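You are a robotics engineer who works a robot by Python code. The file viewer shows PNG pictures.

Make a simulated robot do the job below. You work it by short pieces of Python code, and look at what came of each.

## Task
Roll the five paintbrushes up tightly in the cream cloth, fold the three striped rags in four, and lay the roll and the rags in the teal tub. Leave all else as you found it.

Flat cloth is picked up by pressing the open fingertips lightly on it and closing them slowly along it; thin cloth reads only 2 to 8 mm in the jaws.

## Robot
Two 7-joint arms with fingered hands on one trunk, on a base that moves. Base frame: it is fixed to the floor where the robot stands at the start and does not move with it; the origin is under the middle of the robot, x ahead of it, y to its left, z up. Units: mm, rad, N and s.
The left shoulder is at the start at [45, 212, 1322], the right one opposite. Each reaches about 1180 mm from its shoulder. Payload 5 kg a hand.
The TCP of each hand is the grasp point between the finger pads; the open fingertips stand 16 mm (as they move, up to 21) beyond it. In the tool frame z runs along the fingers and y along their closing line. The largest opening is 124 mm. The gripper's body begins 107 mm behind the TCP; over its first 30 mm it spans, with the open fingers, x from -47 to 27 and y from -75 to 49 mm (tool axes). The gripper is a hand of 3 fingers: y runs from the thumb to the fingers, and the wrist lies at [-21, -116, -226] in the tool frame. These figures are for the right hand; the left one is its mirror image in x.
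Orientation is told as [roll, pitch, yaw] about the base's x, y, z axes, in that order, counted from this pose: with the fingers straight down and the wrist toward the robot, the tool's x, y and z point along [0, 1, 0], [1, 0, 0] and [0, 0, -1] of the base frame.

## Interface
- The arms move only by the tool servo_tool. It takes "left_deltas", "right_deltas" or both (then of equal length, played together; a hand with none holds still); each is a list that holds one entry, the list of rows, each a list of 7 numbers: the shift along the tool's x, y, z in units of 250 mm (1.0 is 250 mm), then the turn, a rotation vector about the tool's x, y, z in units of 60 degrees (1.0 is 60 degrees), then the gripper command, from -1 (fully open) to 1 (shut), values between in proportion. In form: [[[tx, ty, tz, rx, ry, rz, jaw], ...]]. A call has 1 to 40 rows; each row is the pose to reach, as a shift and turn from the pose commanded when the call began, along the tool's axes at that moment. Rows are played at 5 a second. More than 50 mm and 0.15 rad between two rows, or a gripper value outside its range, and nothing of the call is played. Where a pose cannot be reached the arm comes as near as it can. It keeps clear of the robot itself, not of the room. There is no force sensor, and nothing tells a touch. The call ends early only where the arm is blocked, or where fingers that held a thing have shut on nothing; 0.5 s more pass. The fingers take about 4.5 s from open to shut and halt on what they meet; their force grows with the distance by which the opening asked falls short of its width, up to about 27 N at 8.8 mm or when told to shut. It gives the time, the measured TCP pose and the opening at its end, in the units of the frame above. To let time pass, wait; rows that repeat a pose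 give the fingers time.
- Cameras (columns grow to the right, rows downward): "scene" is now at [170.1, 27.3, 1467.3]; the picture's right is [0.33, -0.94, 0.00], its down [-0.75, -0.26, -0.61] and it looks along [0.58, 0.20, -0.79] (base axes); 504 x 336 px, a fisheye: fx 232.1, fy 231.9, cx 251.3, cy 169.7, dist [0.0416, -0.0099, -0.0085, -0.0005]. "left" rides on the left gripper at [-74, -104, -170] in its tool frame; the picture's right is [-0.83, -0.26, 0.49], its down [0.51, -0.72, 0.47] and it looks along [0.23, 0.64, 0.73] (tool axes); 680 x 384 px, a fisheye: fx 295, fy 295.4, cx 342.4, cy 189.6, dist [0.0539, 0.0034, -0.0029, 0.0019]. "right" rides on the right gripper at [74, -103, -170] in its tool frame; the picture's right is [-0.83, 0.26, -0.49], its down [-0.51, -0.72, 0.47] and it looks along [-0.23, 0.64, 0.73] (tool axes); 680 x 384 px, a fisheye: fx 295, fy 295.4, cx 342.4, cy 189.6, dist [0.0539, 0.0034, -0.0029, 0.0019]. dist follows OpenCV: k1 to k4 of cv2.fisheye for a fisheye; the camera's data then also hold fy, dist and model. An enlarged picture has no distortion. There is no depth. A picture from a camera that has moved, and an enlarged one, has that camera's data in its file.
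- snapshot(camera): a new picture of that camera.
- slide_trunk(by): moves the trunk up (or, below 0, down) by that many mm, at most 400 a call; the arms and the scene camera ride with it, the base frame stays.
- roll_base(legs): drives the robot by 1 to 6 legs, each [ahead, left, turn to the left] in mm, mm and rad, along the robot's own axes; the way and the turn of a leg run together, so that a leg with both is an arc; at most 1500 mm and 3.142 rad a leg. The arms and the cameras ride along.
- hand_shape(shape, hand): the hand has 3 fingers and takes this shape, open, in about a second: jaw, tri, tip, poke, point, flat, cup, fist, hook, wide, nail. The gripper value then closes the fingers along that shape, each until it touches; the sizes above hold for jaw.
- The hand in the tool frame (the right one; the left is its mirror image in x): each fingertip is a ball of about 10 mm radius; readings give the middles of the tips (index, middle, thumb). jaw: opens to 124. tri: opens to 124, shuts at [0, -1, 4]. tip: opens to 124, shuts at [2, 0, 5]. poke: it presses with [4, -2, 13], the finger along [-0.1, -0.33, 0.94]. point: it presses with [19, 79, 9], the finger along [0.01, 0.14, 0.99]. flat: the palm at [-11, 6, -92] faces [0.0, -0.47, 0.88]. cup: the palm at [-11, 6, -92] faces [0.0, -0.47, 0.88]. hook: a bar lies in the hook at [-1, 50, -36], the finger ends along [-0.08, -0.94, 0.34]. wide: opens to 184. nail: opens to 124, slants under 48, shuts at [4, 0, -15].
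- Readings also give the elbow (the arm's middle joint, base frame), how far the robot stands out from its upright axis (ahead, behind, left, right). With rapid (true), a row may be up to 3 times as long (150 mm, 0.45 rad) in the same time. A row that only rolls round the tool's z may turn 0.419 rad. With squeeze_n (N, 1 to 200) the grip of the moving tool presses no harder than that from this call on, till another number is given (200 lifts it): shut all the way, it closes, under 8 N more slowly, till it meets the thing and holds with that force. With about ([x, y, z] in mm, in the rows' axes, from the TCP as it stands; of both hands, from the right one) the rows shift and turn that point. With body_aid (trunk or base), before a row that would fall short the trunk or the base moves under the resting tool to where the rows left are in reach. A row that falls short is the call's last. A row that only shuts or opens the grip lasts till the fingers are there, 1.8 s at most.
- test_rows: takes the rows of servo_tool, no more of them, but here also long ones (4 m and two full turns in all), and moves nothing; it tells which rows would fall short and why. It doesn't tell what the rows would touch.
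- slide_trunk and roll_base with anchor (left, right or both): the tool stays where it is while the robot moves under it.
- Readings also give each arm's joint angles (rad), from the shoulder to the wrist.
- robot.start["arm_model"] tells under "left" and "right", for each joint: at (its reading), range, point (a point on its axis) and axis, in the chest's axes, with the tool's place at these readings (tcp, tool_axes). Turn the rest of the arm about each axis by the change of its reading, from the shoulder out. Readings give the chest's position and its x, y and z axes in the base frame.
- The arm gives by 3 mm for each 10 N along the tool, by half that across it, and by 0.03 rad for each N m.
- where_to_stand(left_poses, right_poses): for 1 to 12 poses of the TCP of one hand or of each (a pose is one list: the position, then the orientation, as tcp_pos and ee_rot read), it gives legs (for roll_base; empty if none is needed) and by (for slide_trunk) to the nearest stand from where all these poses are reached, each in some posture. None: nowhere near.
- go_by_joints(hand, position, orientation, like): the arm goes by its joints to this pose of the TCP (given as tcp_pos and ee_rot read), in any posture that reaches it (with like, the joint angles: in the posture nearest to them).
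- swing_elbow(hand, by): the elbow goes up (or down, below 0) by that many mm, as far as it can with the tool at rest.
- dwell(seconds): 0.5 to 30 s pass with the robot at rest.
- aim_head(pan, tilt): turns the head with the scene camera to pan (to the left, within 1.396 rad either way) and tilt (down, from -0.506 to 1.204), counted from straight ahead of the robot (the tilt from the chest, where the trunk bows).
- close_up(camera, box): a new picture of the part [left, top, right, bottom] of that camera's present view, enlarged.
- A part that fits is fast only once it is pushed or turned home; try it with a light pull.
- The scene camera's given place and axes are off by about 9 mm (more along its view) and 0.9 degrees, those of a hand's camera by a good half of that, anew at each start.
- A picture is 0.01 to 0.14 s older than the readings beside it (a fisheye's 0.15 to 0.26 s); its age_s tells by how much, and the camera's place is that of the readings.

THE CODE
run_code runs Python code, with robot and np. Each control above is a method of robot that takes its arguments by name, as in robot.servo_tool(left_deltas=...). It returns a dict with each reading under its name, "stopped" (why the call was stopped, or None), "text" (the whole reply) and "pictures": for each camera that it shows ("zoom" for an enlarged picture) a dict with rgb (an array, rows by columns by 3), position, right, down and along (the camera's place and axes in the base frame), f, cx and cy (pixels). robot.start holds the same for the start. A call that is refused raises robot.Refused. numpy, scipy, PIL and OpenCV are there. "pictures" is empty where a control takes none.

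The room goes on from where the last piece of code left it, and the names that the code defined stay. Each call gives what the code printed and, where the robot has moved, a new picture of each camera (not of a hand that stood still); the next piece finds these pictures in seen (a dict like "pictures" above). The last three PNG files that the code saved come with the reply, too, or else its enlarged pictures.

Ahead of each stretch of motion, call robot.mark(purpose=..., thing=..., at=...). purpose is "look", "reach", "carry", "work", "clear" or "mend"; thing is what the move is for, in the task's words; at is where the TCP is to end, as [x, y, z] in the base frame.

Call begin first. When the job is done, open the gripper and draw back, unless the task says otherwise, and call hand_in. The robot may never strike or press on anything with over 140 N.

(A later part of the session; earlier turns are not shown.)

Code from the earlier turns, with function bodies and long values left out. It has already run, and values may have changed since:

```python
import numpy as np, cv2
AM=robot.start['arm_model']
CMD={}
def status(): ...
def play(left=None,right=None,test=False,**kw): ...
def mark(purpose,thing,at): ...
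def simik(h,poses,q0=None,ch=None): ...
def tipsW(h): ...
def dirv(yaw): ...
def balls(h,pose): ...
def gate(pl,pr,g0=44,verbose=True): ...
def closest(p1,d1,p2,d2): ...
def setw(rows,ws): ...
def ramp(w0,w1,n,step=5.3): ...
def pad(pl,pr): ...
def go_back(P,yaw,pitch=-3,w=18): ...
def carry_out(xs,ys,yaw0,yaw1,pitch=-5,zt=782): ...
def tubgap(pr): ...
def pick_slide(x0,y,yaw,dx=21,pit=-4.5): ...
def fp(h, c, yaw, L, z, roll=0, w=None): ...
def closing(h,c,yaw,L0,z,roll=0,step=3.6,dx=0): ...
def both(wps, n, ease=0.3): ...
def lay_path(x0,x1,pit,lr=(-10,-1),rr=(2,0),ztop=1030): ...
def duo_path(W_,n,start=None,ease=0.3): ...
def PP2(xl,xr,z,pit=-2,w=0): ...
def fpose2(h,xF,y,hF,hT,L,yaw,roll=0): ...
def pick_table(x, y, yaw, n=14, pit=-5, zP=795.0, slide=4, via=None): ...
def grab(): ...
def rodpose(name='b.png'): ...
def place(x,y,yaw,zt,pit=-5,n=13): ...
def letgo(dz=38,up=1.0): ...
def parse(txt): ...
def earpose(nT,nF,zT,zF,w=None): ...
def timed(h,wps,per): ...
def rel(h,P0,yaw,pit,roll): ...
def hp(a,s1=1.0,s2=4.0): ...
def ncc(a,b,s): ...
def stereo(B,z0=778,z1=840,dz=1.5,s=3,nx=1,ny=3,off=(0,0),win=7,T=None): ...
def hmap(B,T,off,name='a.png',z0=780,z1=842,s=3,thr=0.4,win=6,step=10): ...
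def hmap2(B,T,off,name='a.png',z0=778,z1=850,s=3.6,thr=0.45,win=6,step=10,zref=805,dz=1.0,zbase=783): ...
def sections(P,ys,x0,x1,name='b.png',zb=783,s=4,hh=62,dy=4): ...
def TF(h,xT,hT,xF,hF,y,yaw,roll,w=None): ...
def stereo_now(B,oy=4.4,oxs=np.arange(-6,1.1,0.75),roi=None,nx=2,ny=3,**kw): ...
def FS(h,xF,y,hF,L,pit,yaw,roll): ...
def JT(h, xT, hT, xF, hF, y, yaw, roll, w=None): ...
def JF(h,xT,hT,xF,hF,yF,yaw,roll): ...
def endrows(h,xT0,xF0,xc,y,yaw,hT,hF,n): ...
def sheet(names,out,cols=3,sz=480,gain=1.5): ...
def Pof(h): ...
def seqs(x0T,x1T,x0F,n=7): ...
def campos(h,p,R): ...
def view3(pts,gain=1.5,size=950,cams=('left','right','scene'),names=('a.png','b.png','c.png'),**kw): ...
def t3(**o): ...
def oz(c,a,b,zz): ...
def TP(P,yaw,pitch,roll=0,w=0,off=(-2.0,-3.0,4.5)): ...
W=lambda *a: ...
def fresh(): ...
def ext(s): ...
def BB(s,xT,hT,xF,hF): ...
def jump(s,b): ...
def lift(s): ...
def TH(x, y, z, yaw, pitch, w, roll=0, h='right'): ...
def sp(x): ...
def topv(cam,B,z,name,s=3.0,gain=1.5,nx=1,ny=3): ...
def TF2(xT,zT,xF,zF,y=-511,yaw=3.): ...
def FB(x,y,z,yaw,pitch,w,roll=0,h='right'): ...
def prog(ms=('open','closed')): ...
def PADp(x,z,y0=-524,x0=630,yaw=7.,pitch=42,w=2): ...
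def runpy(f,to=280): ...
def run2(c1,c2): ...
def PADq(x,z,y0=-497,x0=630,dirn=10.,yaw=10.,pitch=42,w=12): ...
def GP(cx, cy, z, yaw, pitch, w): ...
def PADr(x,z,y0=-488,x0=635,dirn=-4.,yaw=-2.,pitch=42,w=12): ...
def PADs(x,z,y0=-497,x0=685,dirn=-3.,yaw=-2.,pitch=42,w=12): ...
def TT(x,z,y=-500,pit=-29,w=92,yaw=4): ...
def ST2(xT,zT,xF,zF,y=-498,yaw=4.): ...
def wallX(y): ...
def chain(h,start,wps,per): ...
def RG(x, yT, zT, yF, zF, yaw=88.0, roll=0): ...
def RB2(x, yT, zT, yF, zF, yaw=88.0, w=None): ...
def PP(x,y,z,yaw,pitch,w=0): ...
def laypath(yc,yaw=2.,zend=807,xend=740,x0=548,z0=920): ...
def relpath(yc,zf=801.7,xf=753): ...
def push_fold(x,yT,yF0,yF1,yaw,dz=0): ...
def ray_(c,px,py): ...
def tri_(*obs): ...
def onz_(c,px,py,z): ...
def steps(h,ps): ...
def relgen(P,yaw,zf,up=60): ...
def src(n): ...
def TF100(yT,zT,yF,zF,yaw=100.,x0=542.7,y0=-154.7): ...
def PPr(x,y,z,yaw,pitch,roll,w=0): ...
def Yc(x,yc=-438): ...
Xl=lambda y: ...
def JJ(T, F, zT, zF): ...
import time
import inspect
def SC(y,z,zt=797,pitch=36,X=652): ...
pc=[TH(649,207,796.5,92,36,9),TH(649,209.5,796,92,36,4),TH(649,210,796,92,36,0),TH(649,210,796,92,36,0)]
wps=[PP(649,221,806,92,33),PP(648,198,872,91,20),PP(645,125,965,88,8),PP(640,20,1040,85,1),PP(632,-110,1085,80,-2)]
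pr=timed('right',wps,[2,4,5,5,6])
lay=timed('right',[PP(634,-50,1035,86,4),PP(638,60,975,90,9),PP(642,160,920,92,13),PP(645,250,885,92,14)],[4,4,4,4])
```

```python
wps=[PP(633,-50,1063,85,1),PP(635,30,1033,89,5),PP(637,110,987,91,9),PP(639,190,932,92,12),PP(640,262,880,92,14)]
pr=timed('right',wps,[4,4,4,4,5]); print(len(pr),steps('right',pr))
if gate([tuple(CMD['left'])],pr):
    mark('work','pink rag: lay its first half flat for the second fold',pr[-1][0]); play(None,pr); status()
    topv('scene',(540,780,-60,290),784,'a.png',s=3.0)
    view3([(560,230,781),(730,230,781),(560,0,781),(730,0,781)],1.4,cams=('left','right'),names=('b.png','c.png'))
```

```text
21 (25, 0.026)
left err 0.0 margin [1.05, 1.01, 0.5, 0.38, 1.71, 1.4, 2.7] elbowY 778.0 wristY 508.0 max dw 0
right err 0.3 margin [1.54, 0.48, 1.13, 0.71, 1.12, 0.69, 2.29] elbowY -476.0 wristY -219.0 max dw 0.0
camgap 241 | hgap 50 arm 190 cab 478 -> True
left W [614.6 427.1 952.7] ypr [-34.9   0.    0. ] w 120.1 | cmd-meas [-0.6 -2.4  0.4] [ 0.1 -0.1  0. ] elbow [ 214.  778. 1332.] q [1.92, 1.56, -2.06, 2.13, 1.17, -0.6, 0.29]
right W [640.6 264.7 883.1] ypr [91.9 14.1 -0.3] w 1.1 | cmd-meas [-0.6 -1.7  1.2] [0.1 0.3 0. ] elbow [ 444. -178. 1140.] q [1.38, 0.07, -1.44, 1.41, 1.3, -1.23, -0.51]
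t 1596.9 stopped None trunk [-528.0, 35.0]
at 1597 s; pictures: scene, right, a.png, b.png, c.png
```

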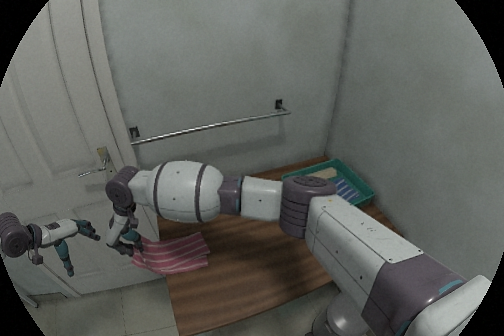

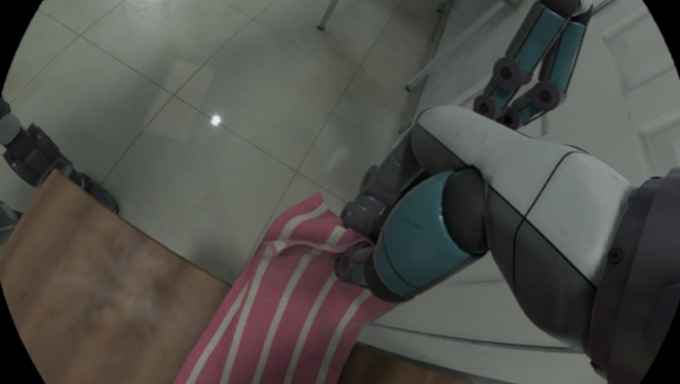

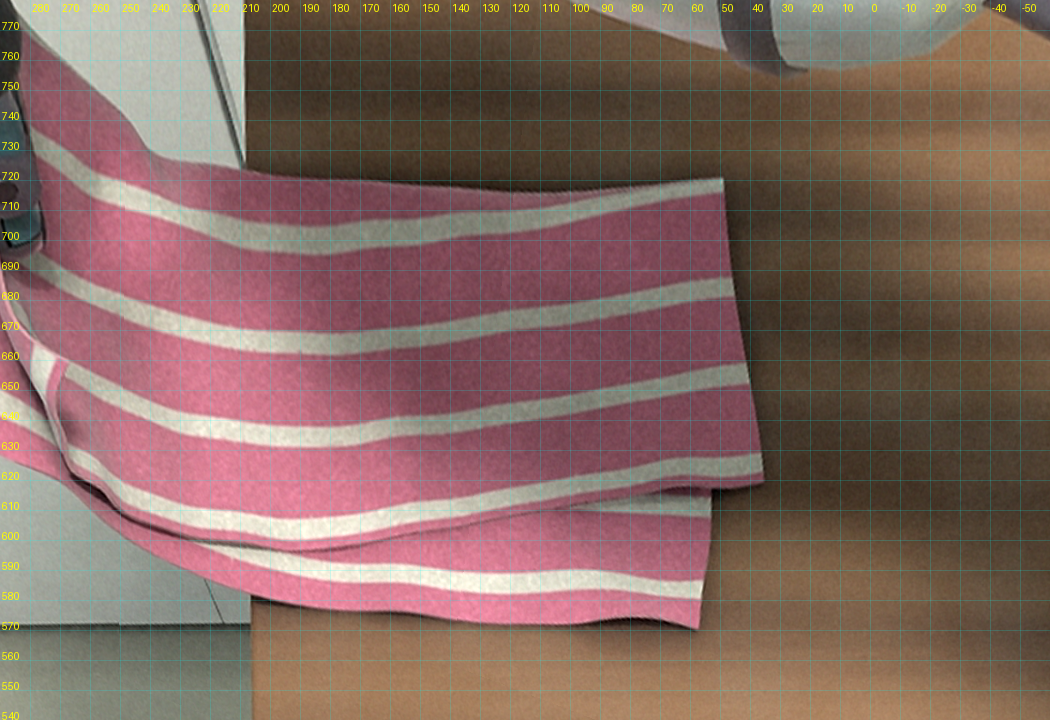

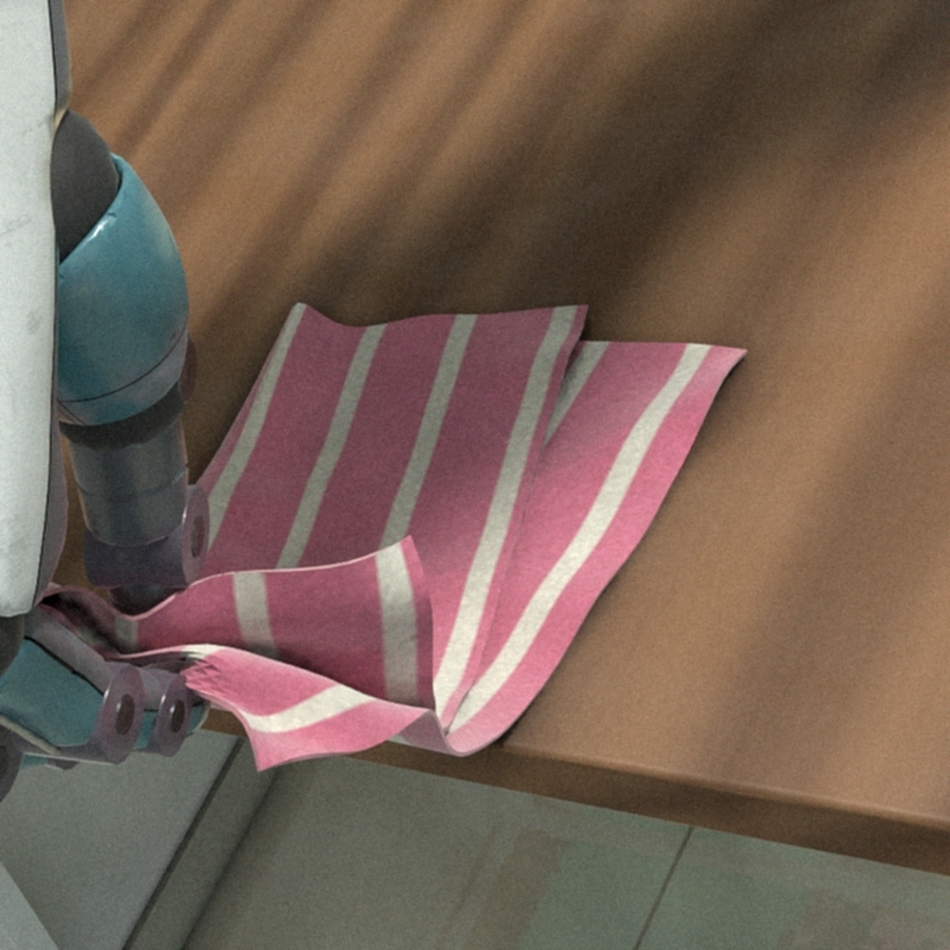

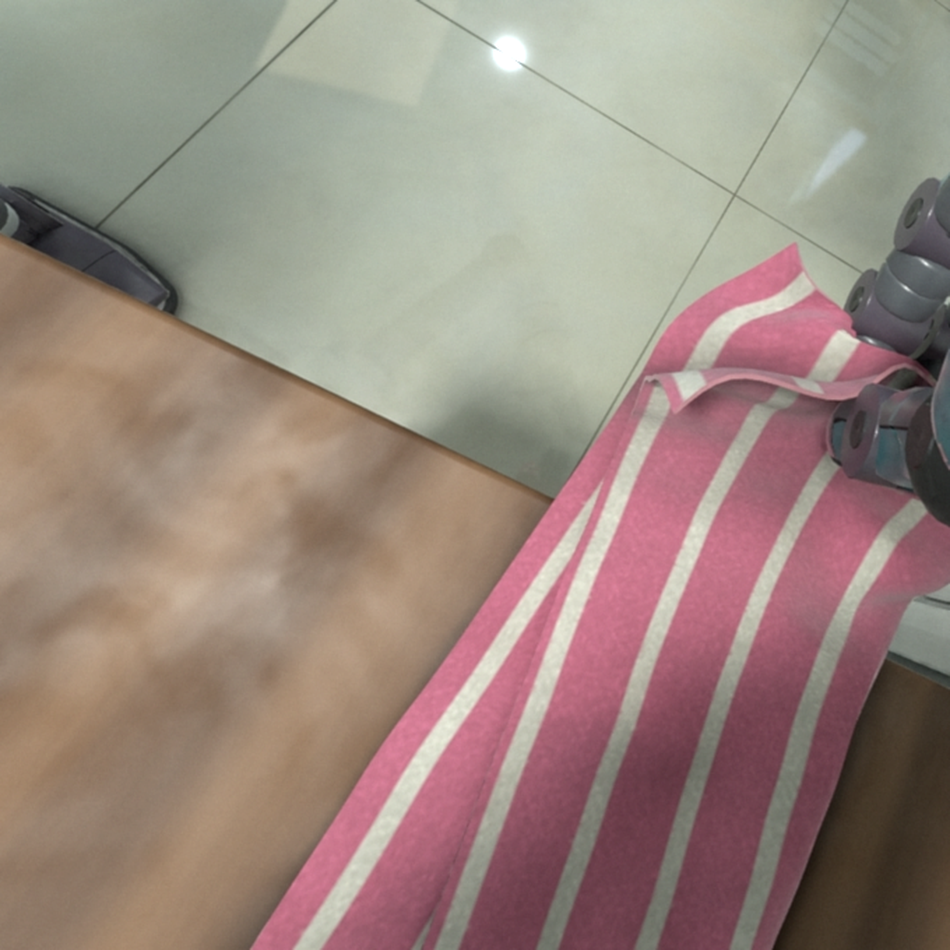

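```python
for yw,X0 in ((-90,600),(-75,600),(-60,620)):
    t=np.tan(np.radians(90+yw)); Xl=lambda y:X0-(y+50)*t
    up=[PP(638,200,960,90,12),PP(634,110,1040,75,8),PP(630,0,1090,35,8),PP(Xl(-110),-110,1095,-15,14),PP(Xl(-200),-200,1092,yw+15,22),PP(Xl(-225),-225,1085,yw,28)]
    pu=timed('right',up,[4,5,7,8,8,4])
    ly=[PP(Xl(-170),-170,1063,yw,30),PP(Xl(-90),-90,1033,yw,30),PP(Xl(-10),-10,987,yw,30),PP(Xl(70),70,932,yw,30),PP(Xl(135),135,885,yw,30)]
    bk=[PP(Xl(50),50,895,yw,24),PP(Xl(-30),-30,865,yw,16),PP(Xl(-75),-75,800,yw,12)]
    pl=timed('right',up+ly+bk,[4,5,7,8,8,4,4,4,4,4,4,4,4,4])
    print(yw,len(pu),steps('right',pl)); gate([tuple(CMD['left'])],pl)
```

```text
-90 36 (28, 0.141)
left err 0.0 margin [1.05, 1.01, 0.5, 0.38, 1.71, 1.4, 2.7] elbowY 778.0 wristY 508.0 max dw 0
right err 0.3 margin [1.47, 0.51, 1.13, 0.42, 1.46, 0.0, 0.27] elbowY -502.0 wristY -231.0 max dw 0.0
camgap 253 | hgap 60 arm 213 cab 440 -> False
-75 36 (29, 0.111)
left err 0.0 margin [1.05, 1.01, 0.5, 0.38, 1.71, 1.4, 2.7] elbowY 778.0 wristY 508.0 max dw 0
right err 0.3 margin [1.47, 0.51, 1.13, 0.45, 1.46, 0.07, 0.47] elbowY -484.0 wristY -236.0 max dw 0.0
camgap 253 | hgap 60 arm 213 cab 436 -> True
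-60 36 (32, 0.119)
left err 0.0 margin [1.05, 1.01, 0.5, 0.38, 1.71, 1.4, 2.7] elbowY 778.0 wristY 508.0 max dw 0
right err 0.2 margin [1.46, 0.51, 1.12, 0.49, 1.46, 0.13, 0.68] elbowY -454.0 wristY -241.0 max dw 0.0
camgap 253 | hgap 60 arm 213 cab 441 -> True
at 1597 s; pictures: none, as the robot has not moved
```

```python
print(np.array(AM['right']['range']).round(2).tolist())
for yw,X0,pt in ((-80,600,30),(-80,600,40),(-80,560,40),(-88,560,42)):
    Xl=lambda y:X0
    up=[PP(632,200,960,90,12),PP(622,110,1040,75,10),PP(X0+10,0,1090,35,14),PP(X0,-110,1095,-15,22),PP(X0,-200,1092,yw+18,pt-5),PP(X0,-225,1082,yw+4,pt)]
    ly=[PP(X0,-170,1063,yw,pt),PP(X0,-90,1033,yw,pt),PP(X0,-10,987,yw,pt),PP(X0,70,932,yw,pt),PP(X0,135,885,yw,pt)]
    bk=[PP(X0,50,895,-86,24),PP(X0,-30,865,-90,16),PP(X0,-75,800,-90,12)]
    per=[4,5,7,8,8,4,4,4,4,4,4,4,4,4]
    pl=timed('right',up+ly+bk,per); o=simik('right',pl); idx=np.cumsum(per)-1
    print(yw,X0,pt); print(' q6',[round(float(o[i][0][5]),2) for i in idx]); print(' q7',[round(float(o[i][0][6]),2) for i in idx]); print(' err',round(max(k[2] for k in o),1),' elbow',[np.round(o[i][1][3]).astype(int).tolist() for i in idx[4::3]])
```

```text
[[-1.15, 2.97], [-0.4, 2.57], [-2.57, 2.57], [0.03, 2.51], [-2.86, 2.86], [-2.01, 2.01], [-3.0, 3.0]]
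-80 600 30
 q6 [-1.29, -1.32, -1.47, -1.73, -1.89, -1.87, -1.89, -1.9, -1.88, -1.84, -1.8, -1.88, -1.92, -1.85]
 q7 [-0.45, -0.18, 0.5, 1.21, 1.87, 2.05, 2.22, 2.36, 2.46, 2.54, 2.58, 2.64, 2.65, 2.61]
 err 0.3  elbow [[266, -501, 1246], [314, -449, 1195], [391, -281, 1103], [336, -375, 1112]]
-80 600 40
 q6 [-1.29, -1.32, -1.47, -1.73, -1.83, -1.79, -1.77, -1.76, -1.74, -1.7, -1.66, -1.86, -1.9, -1.83]
 q7 [-0.45, -0.18, 0.5, 1.21, 1.81, 1.99, 2.16, 2.3, 2.4, 2.48, 2.53, 2.66, 2.67, 2.62]
 err 0.3  elbow [[257, -505, 1242], [291, -467, 1193], [372, -311, 1098], [341, -377, 1121]]
-80 560 40
 q6 [-1.29, -1.32, -1.49, -1.75, -1.82, -1.77, -1.76, -1.75, -1.73, -1.7, -1.66, -1.88, -1.92, -1.85]
 q7 [-0.45, -0.18, 0.56, 1.27, 1.86, 2.03, 2.21, 2.35, 2.47, 2.55, 2.6, 2.73, 2.73, 2.69]
 err 0.2  elbow [[229, -521, 1245], [269, -483, 1196], [360, -325, 1093], [326, -392, 1118]]
-88 560 42
 q6 [-1.29, -1.32, -1.49, -1.75, -1.82, -1.74, -1.73, -1.72, -1.7, -1.67, -1.64, -1.87, -1.91, -1.84]
 q7 [-0.45, -0.18, 0.56, 1.27, 1.99, 2.16, 2.34, 2.49, 2.6, 2.69, 2.73, 2.74, 2.74, 2.7]
 err 0.2  elbow [[223, -524, 1242], [259, -488, 1193], [351, -331, 1087], [329, -393, 1123]]
at 1597 s; pictures: none, as the robot has not moved
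```

```python
X0,yw,pt=600,-86,36
up=[PP(632,200,960,90,12),PP(622,110,1040,75,10),PP(X0+10,0,1090,35,14),PP(X0,-110,1095,-15,22),PP(X0,-200,1092,yw+22,pt-3),PP(X0,-228,1084,yw+4,pt)]
pu=timed('right',up,[4,5,7,8,8,5]); print(len(pu),steps('right',pu))
if gate([tuple(CMD['left'])],pu):
    mark('mend','pink rag: turn the strip round to lay it with its layers square',pu[-1][0]); play(None,pu); status(); time.sleep(1.2)
    view3([(510,-228,1100),(690,-228,1100),(510,-228,790),(690,-228,790)],1.5)
```

```text
37 (25, 0.12)
left err 0.0 margin [1.05, 1.01, 0.5, 0.38, 1.71, 1.4, 2.7] elbowY 778.0 wristY 508.0 max dw 0
right err 0.2 margin [1.43, 0.52, 1.14, 0.49, 1.47, 0.16, 0.88] elbowY -519.0 wristY -272.0 max dw 0.0
camgap 252 | hgap 61 arm 213 cab 463 -> True
left W [614.4 426.8 952.8] ypr [-34.9  -0.1   0. ] w 120.1 | cmd-meas [-0.4 -2.1  0.3] [0.2 0.  0. ] elbow [ 213.  778. 1331.] q [1.92, 1.56, -2.06, 2.13, 1.17, -0.6, 0.29]
right W [ 600.7 -230.2 1087.2] ypr [-81.8  35.8   0.2] w 1.1 | cmd-meas [-0.4 -0.4  0.4] [ 0.2  0.2 -0.1] elbow [ 231. -522. 1251.] q [1.45, 0.97, -1.1, 1.91, 1.4, -1.79, 2.12]
t 1605.0 stopped None trunk [-528.0, 35.0]
at 1606 s; pictures: scene, right, a.png, b.png, c.png
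```

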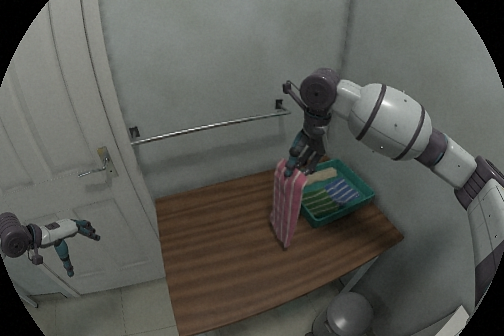

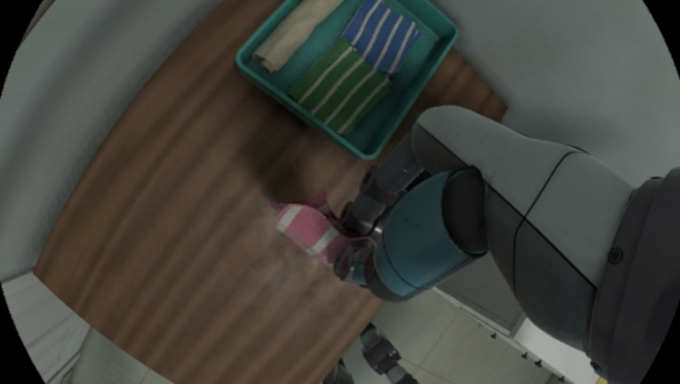

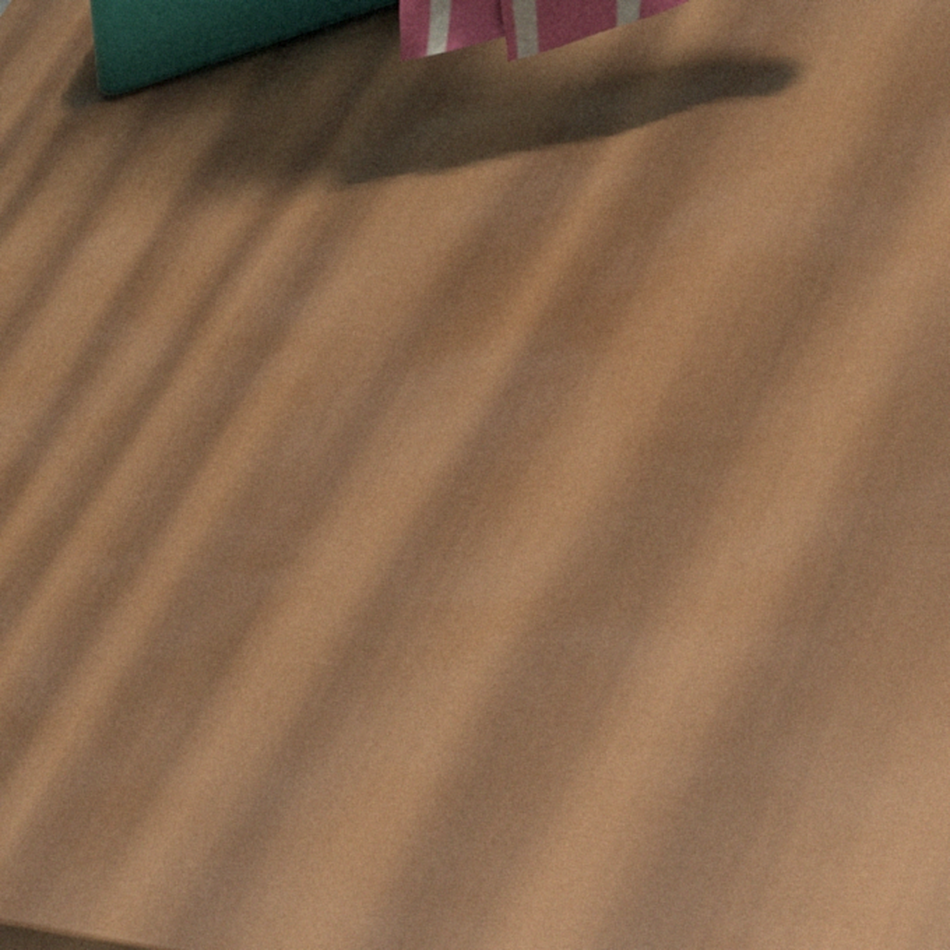

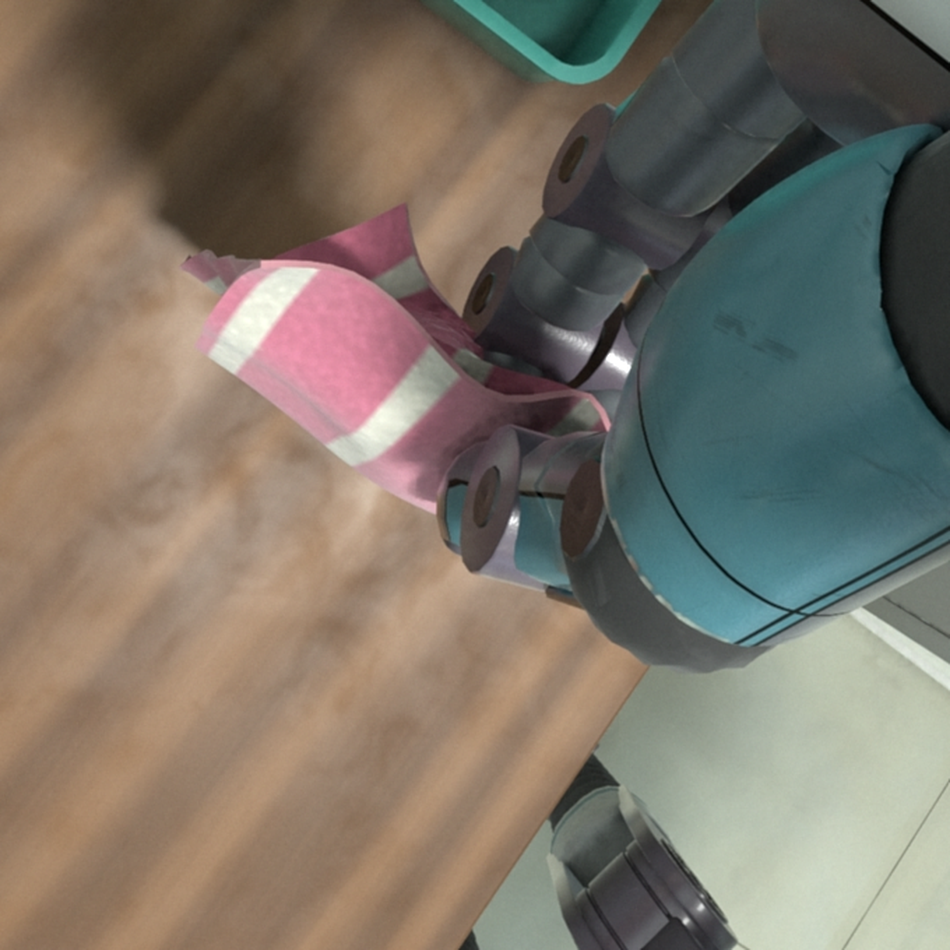

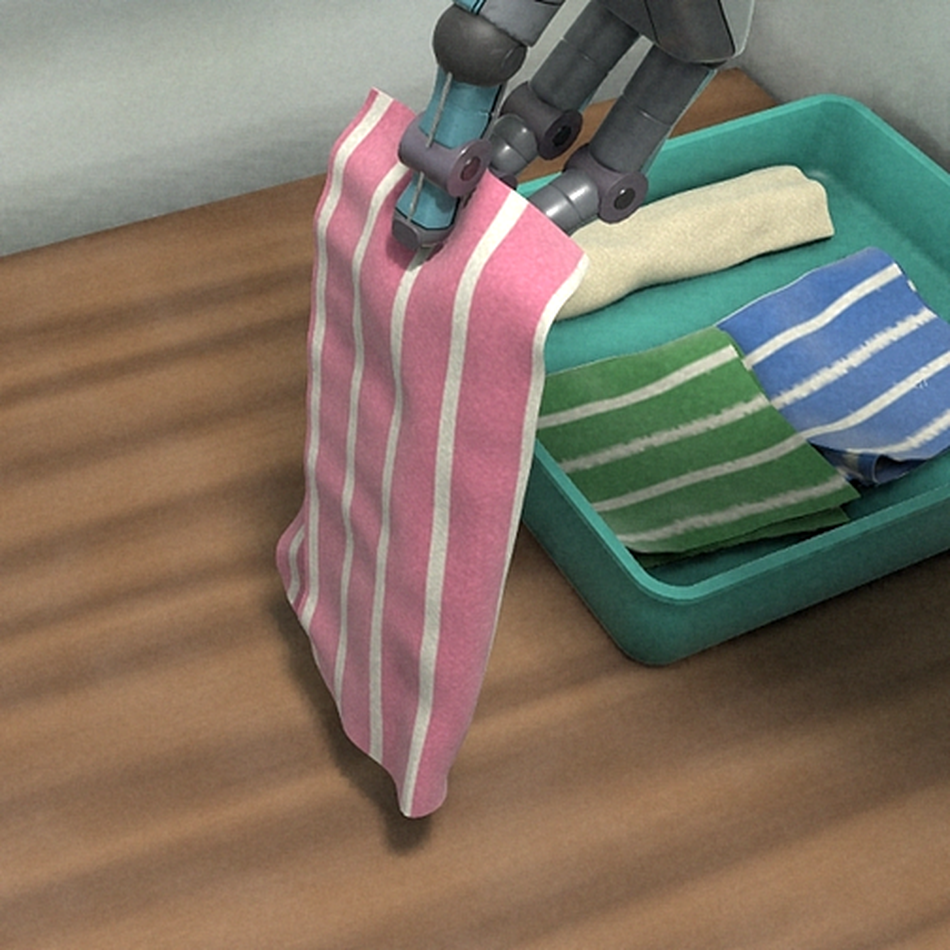

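```python
ly=[PP(X0,-168,1062,yw,pt),PP(X0,-88,1032,yw,pt+2),PP(X0,-8,986,yw,pt+4),PP(X0,72,931,yw,pt+5),PP(X0,140,882,yw,pt+5)]
pr=timed('right',ly,[4,4,4,4,5]); print(len(pr),steps('right',pr))
if gate([tuple(CMD['left'])],pr):
    mark('work','pink rag: lay its first half flat for the second fold',pr[-1][0]); play(None,pr); status()
    topv('scene',(500,740,-160,190),784,'a.png',s=3.0)
    view3([(510,120,781),(690,120,781),(510,-120,781),(690,-120,781),(600,140,890)],1.4,cams=('left','scene'),names=('b.png','c.png'))
```

```text
21 (25, 0.02)
left err 0.0 margin [1.04, 1.01, 0.5, 0.38, 1.7, 1.4, 2.7] elbowY 777.0 wristY 508.0 max dw 0
right err 0.3 margin [1.52, 0.78, 1.22, 0.54, 1.46, 0.22, 0.35] elbowY -519.0 wristY -258.0 max dw 0.0
camgap 370 | hgap 237 arm 317 cab 473 -> True
left W [614.9 427.  952.8] ypr [-34.9  -0.1   0. ] w 120.1 | cmd-meas [-0.9 -2.4  0.3] [0.2 0.  0. ] elbow [ 213.  778. 1331.] q [1.92, 1.56, -2.06, 2.13, 1.17, -0.6, 0.29]
right W [600.9 138.8 885.1] ypr [-86.   40.9   0. ] w 1.1 | cmd-meas [-0.7 -1.7  0.2] [0.1 0.  0. ] elbow [ 376. -314. 1106.] q [1.26, 0.38, -1.35, 1.79, 1.09, -1.61, 2.66]
t 1611.0 stopped None trunk [-528.0, 35.0]
at 1611 s; pictures: scene, right, a.png, b.png, c.png
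```

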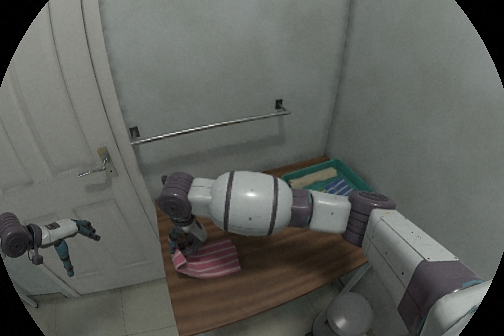

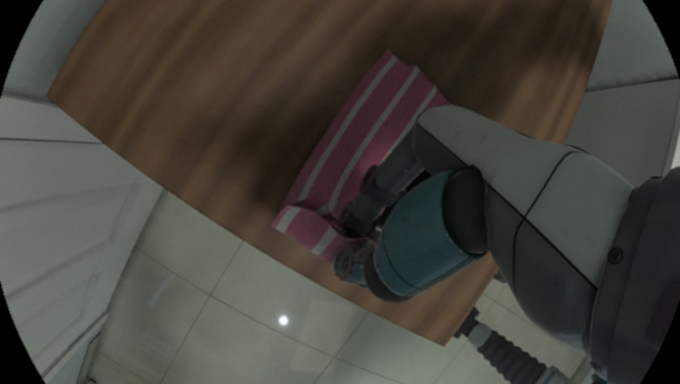

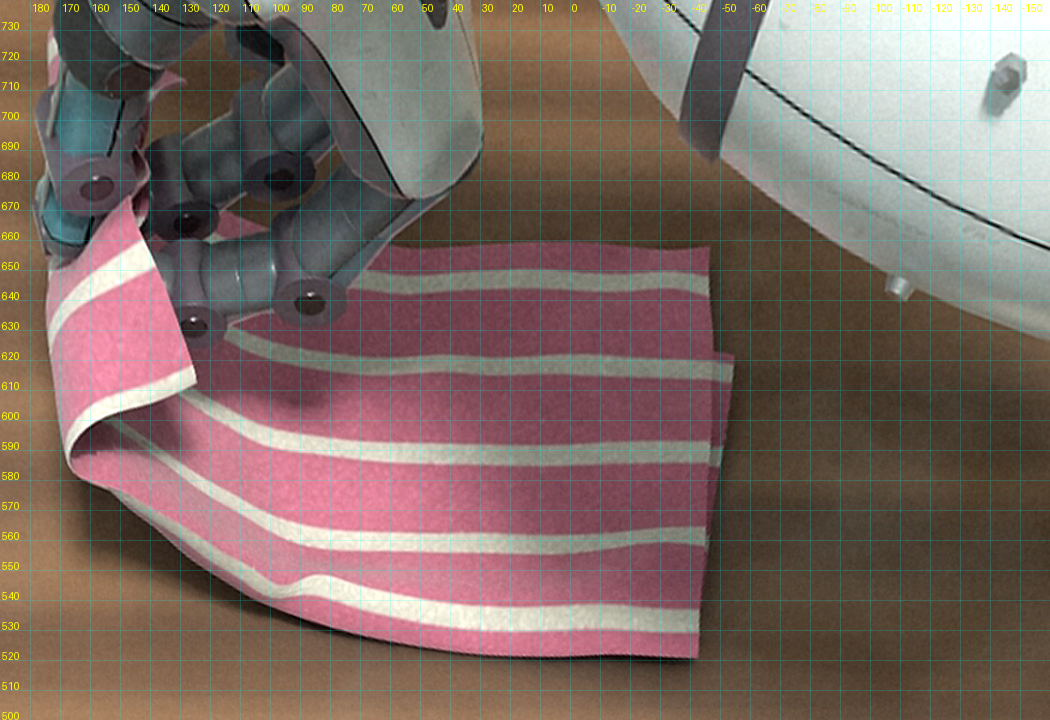

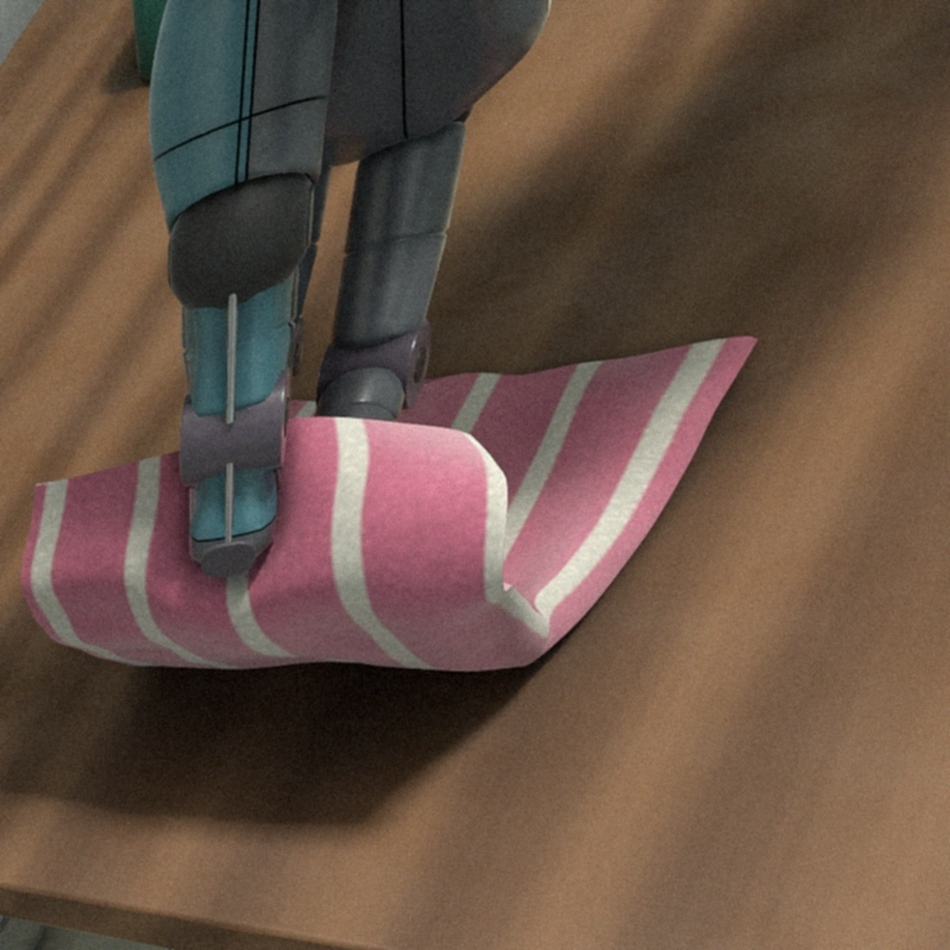

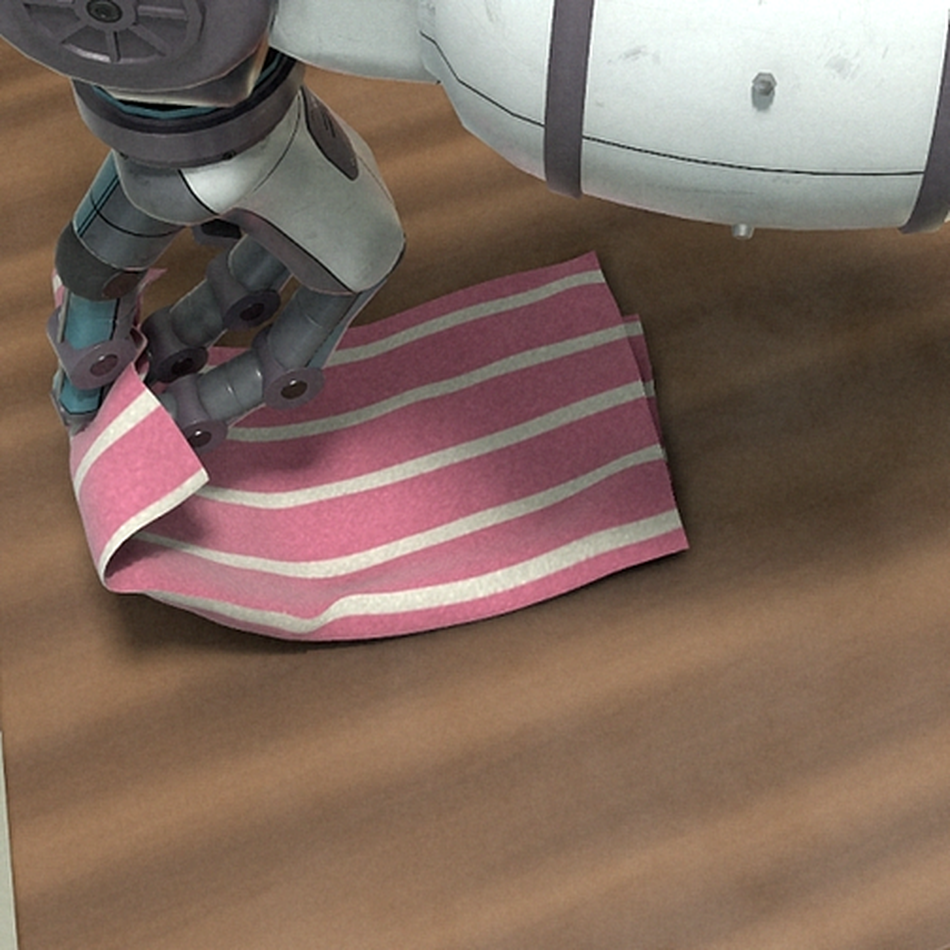

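```python
print(tipsW('right').round(1))
print('stripe4 end',tri_(('left',348,420),('scene',145,403)))
print('crease end',tri_(('left',470,433),('scene',207,477)))
print('far crease',tri_(('left',757,338),('scene',688,547)))
print('far wide',onz_('scene',596,252,785),'narrow',onz_('scene',639,316,783))
view3([(510,120,781),(690,120,781),(510,-120,781),(690,-120,781),(600,160,900),(680,160,900)],1.6,cams=('right',))
```

```text
[[610.  136.6 876. ]
 [586.7 136.4 880.1]
 [600.  147.6 889.7]]
stripe4 end (array([579.1, 128.4, 902.5]), [1.6, 1.6])
crease end (array([555.8, 114.2, 885. ]), [1.7, 1.7])
far crease (array([517.8, -42.1, 792.3]), [1.4, 1.4])
far wide [655.3 -47.1 785. ] narrow [620.6 -55.4 783. ]
at 1611 s; pictures: a.png
```

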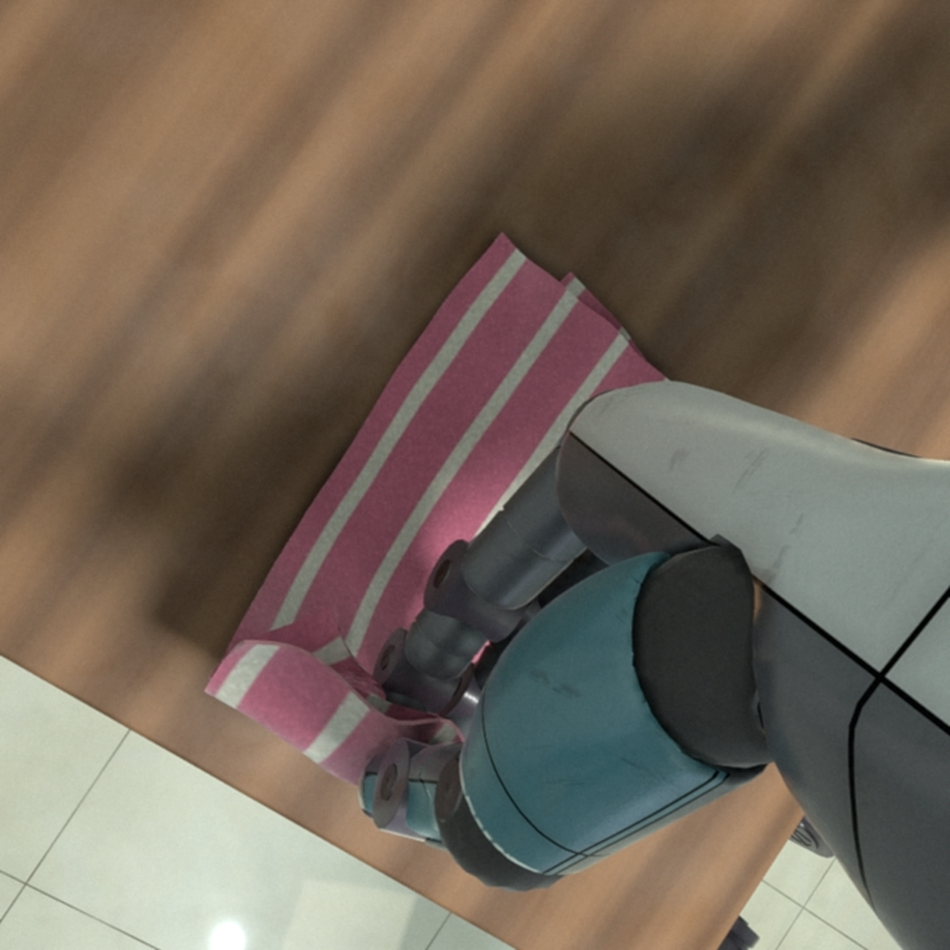

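```python
bk=[PP(595,95,892,-87,38),PP(589,45,879,-88,35),PP(584,2,848,-89,33),PP(582,-17,818,-90,31),PP(581,-22,804,-90,29)]
pr=timed('right',bk,[4,4,4,3,3]); print(len(pr),steps('right',pr), np.round(balls('right',pr[-1])))
if gate([tuple(CMD['left'])],pr):
    mark('work','pink rag: second fold',pr[-1][0]); play(None,pr); status()
    topv('scene',(480,720,-130,170),788,'a.png',s=3.2)
    view3([(500,120,781),(680,120,781),(500,-70,781),(680,-70,781)],1.5,cams=('left','right'),names=('b.png','c.png'))
```

```text
18 (14, 0.015) [[590. -31. 799.]
 [565. -31. 799.]
 [581. -13. 810.]]
left err 0.0 margin [1.04, 1.01, 0.5, 0.38, 1.71, 1.4, 2.7] elbowY 778.0 wristY 508.0 max dw 0
right err 0.1 margin [1.69, 0.8, 1.13, 0.62, 1.76, 0.35, 0.34] elbowY -402.0 wristY -36.0 max dw 0.0
camgap 376 | hgap 246 arm 326 cab 433 -> True
left W [614.5 426.8 952.8] ypr [-34.9   0.    0. ] w 120.1 | cmd-meas [-0.5 -2.1  0.3] [ 0.1 -0.1  0. ] elbow [ 214.  778. 1332.] q [1.92, 1.56, -2.06, 2.13, 1.17, -0.6, 0.29]
right W [581.7 -23.2 807.7] ypr [-89.8  29.1   0.3] w 0.9 | cmd-meas [-0.7 -0.9  0.1] [-0.1  0.3 -0. ] elbow [ 315. -397. 1110.] q [1.22, 0.59, -1.43, 1.84, 0.96, -1.62, 2.62]
t 1615.1 stopped None trunk [-528.0, 35.0]
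at 1615 s; pictures: scene, right, a.png, b.png, c.png
```

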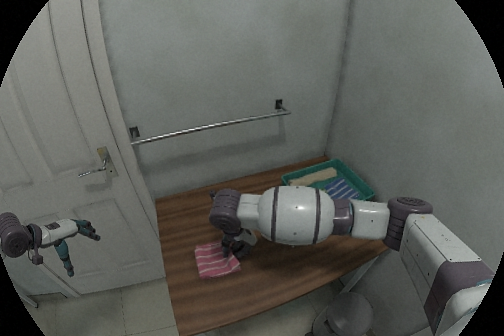

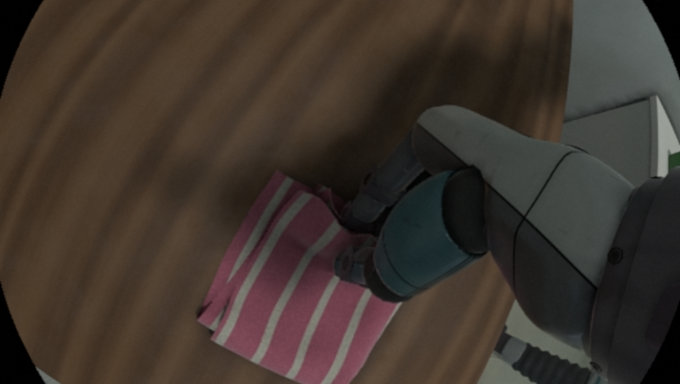

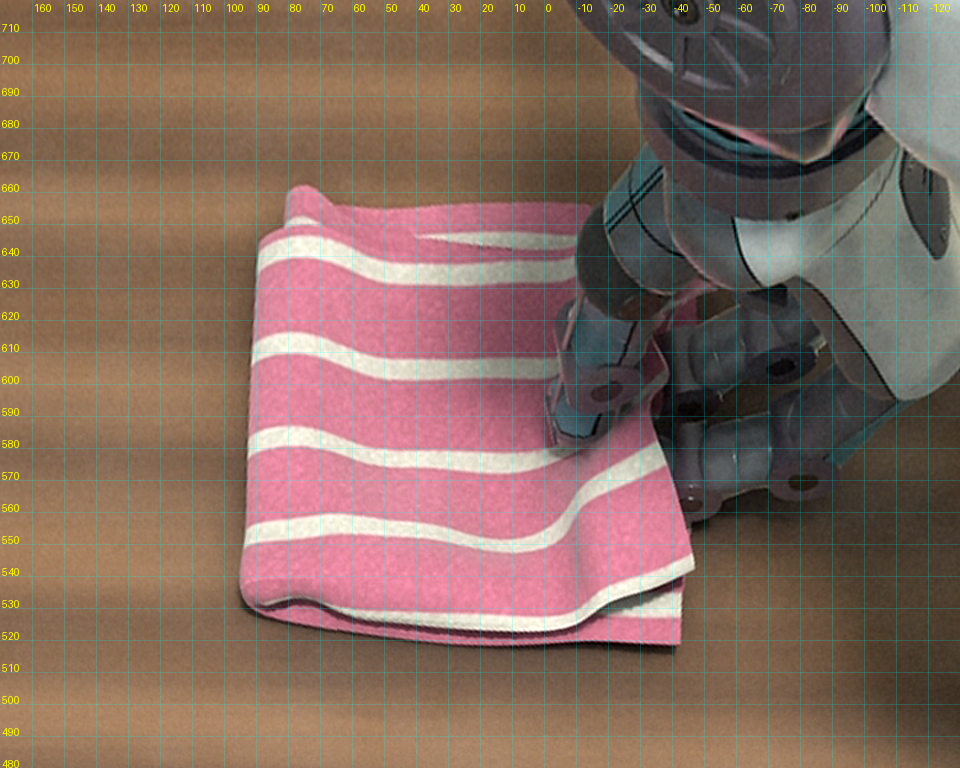

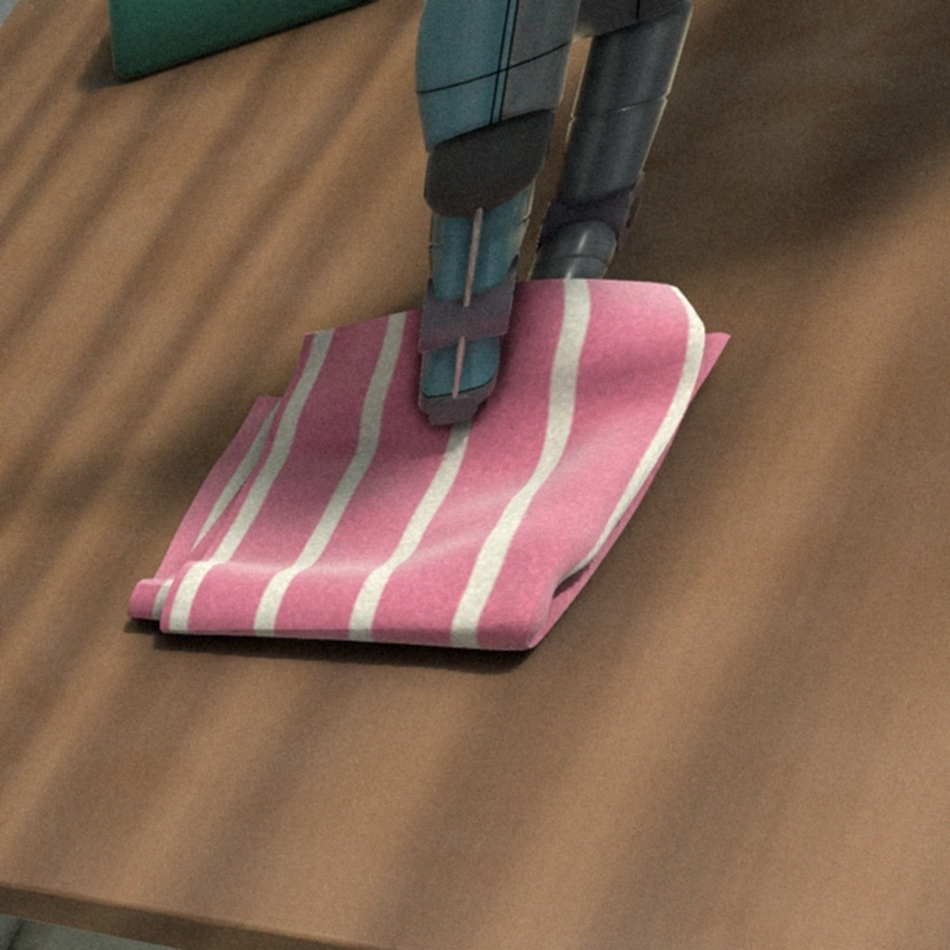

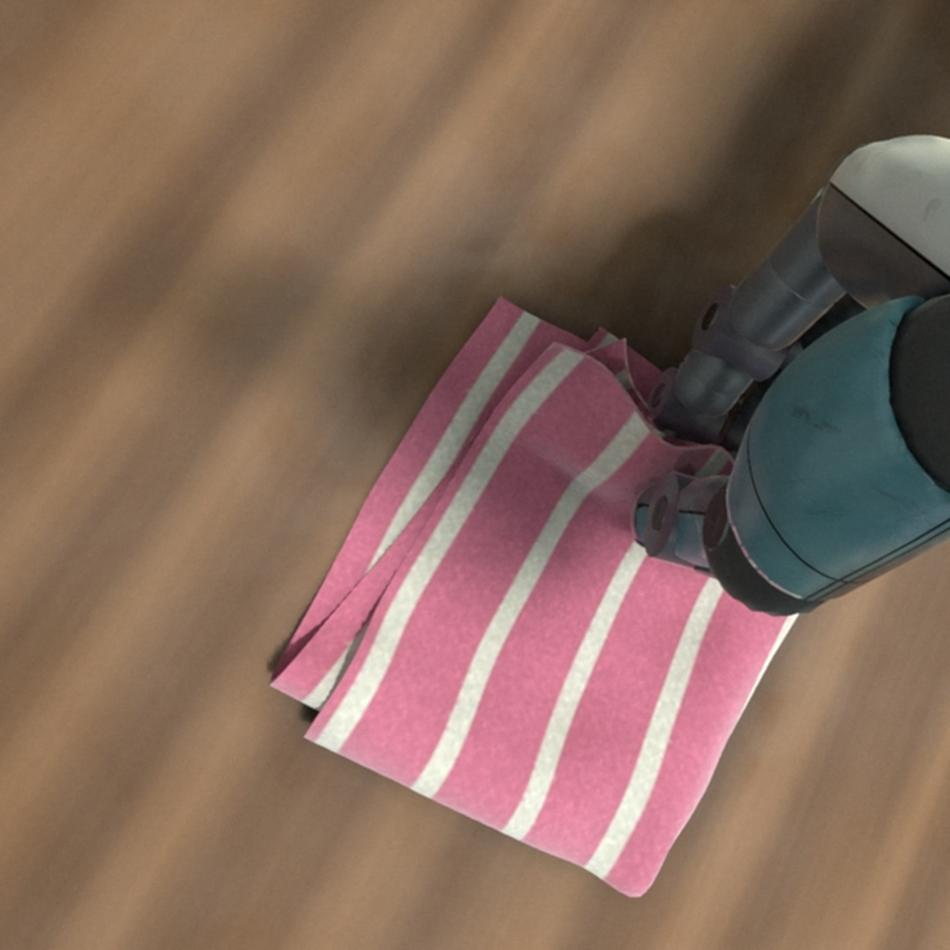

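```python
CMD['right'][2]=3
wps=[FB(578,-39,799.5,-90,28,18),FB(578,-54,802,-90,25,32),FB(578,-65,816,-88,22,42),FB(580,-58,856,-74,18,46),GP(586,5,880,-10,4,48),GP(587,60,866,58,-6,50),TH(586,58,826,90,-9,50)]
pr=timed('right',wps,[3,3,3,3,9,9,5]); print(len(pr),steps('right',pr),[int(balls('right',p)[:,2].min()) for p in pr])
if gate([tuple(CMD['left'])],pr):
    mark('clear','pink rag: let go of the folded end and go to its fold',pr[-1][0]); play(None,pr); status()
    topv('scene',(480,720,-130,170),788,'a.png',s=3.2)
    view3([(500,120,781),(680,120,781),(500,-70,781),(680,-70,781)],1.5,cams=('left','right'),names=('b.png','c.png'))
```

```text
35 (14, 0.139) [798, 798, 799, 799, 800, 801, 804, 808, 815, 828, 842, 855, 866, 873, 878, 880, 881, 881, 879, 878, 877, 876, 876, 876, 876, 874, 873, 870, 867, 862, 857, 850, 842, 834, 826]
left err 0.0 margin [1.05, 1.01, 0.5, 0.38, 1.7, 1.4, 2.7] elbowY 777.0 wristY 508.0 max dw 0
right err 0.1 margin [0.94, 0.65, 0.01, 0.43, 1.85, 0.22, 0.35] elbowY -438.0 wristY -70.0 max dw 5.0
camgap 332 | hgap 257 arm 385 cab 433 -> False
at 1615 s; pictures: none, as the robot has not moved
```

```python
o=simik('right',pr)
for i in range(0,len(pr),3): print(i,np.round(o[i][0],2).tolist(),np.round(o[i][1][3]).tolist())
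print(np.round(o[-1][0],2).tolist(),np.round(o[-1][1][3]).tolist())
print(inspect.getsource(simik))
```

```text
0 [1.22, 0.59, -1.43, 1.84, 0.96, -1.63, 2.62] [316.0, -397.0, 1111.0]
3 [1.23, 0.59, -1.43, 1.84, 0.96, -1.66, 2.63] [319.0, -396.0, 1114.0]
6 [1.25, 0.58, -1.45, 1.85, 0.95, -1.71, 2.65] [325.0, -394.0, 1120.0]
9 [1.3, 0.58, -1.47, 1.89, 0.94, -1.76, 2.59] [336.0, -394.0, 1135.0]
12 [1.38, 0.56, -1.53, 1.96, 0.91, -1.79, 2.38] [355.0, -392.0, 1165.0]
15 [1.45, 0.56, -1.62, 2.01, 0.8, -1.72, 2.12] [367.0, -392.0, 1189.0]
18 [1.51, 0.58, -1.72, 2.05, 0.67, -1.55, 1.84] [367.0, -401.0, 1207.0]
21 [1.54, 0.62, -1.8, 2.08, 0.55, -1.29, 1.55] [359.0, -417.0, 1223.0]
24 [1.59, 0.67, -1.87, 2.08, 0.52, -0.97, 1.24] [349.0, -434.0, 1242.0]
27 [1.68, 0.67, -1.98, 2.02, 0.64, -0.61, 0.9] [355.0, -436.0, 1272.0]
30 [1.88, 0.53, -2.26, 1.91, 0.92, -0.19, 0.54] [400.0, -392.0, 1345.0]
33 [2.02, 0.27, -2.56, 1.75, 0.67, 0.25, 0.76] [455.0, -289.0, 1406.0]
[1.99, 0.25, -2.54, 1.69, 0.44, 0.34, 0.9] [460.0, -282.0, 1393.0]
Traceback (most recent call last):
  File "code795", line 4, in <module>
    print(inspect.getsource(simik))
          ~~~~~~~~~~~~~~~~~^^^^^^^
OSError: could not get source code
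at 1615 s; pictures: none, as the robot has not moved
```

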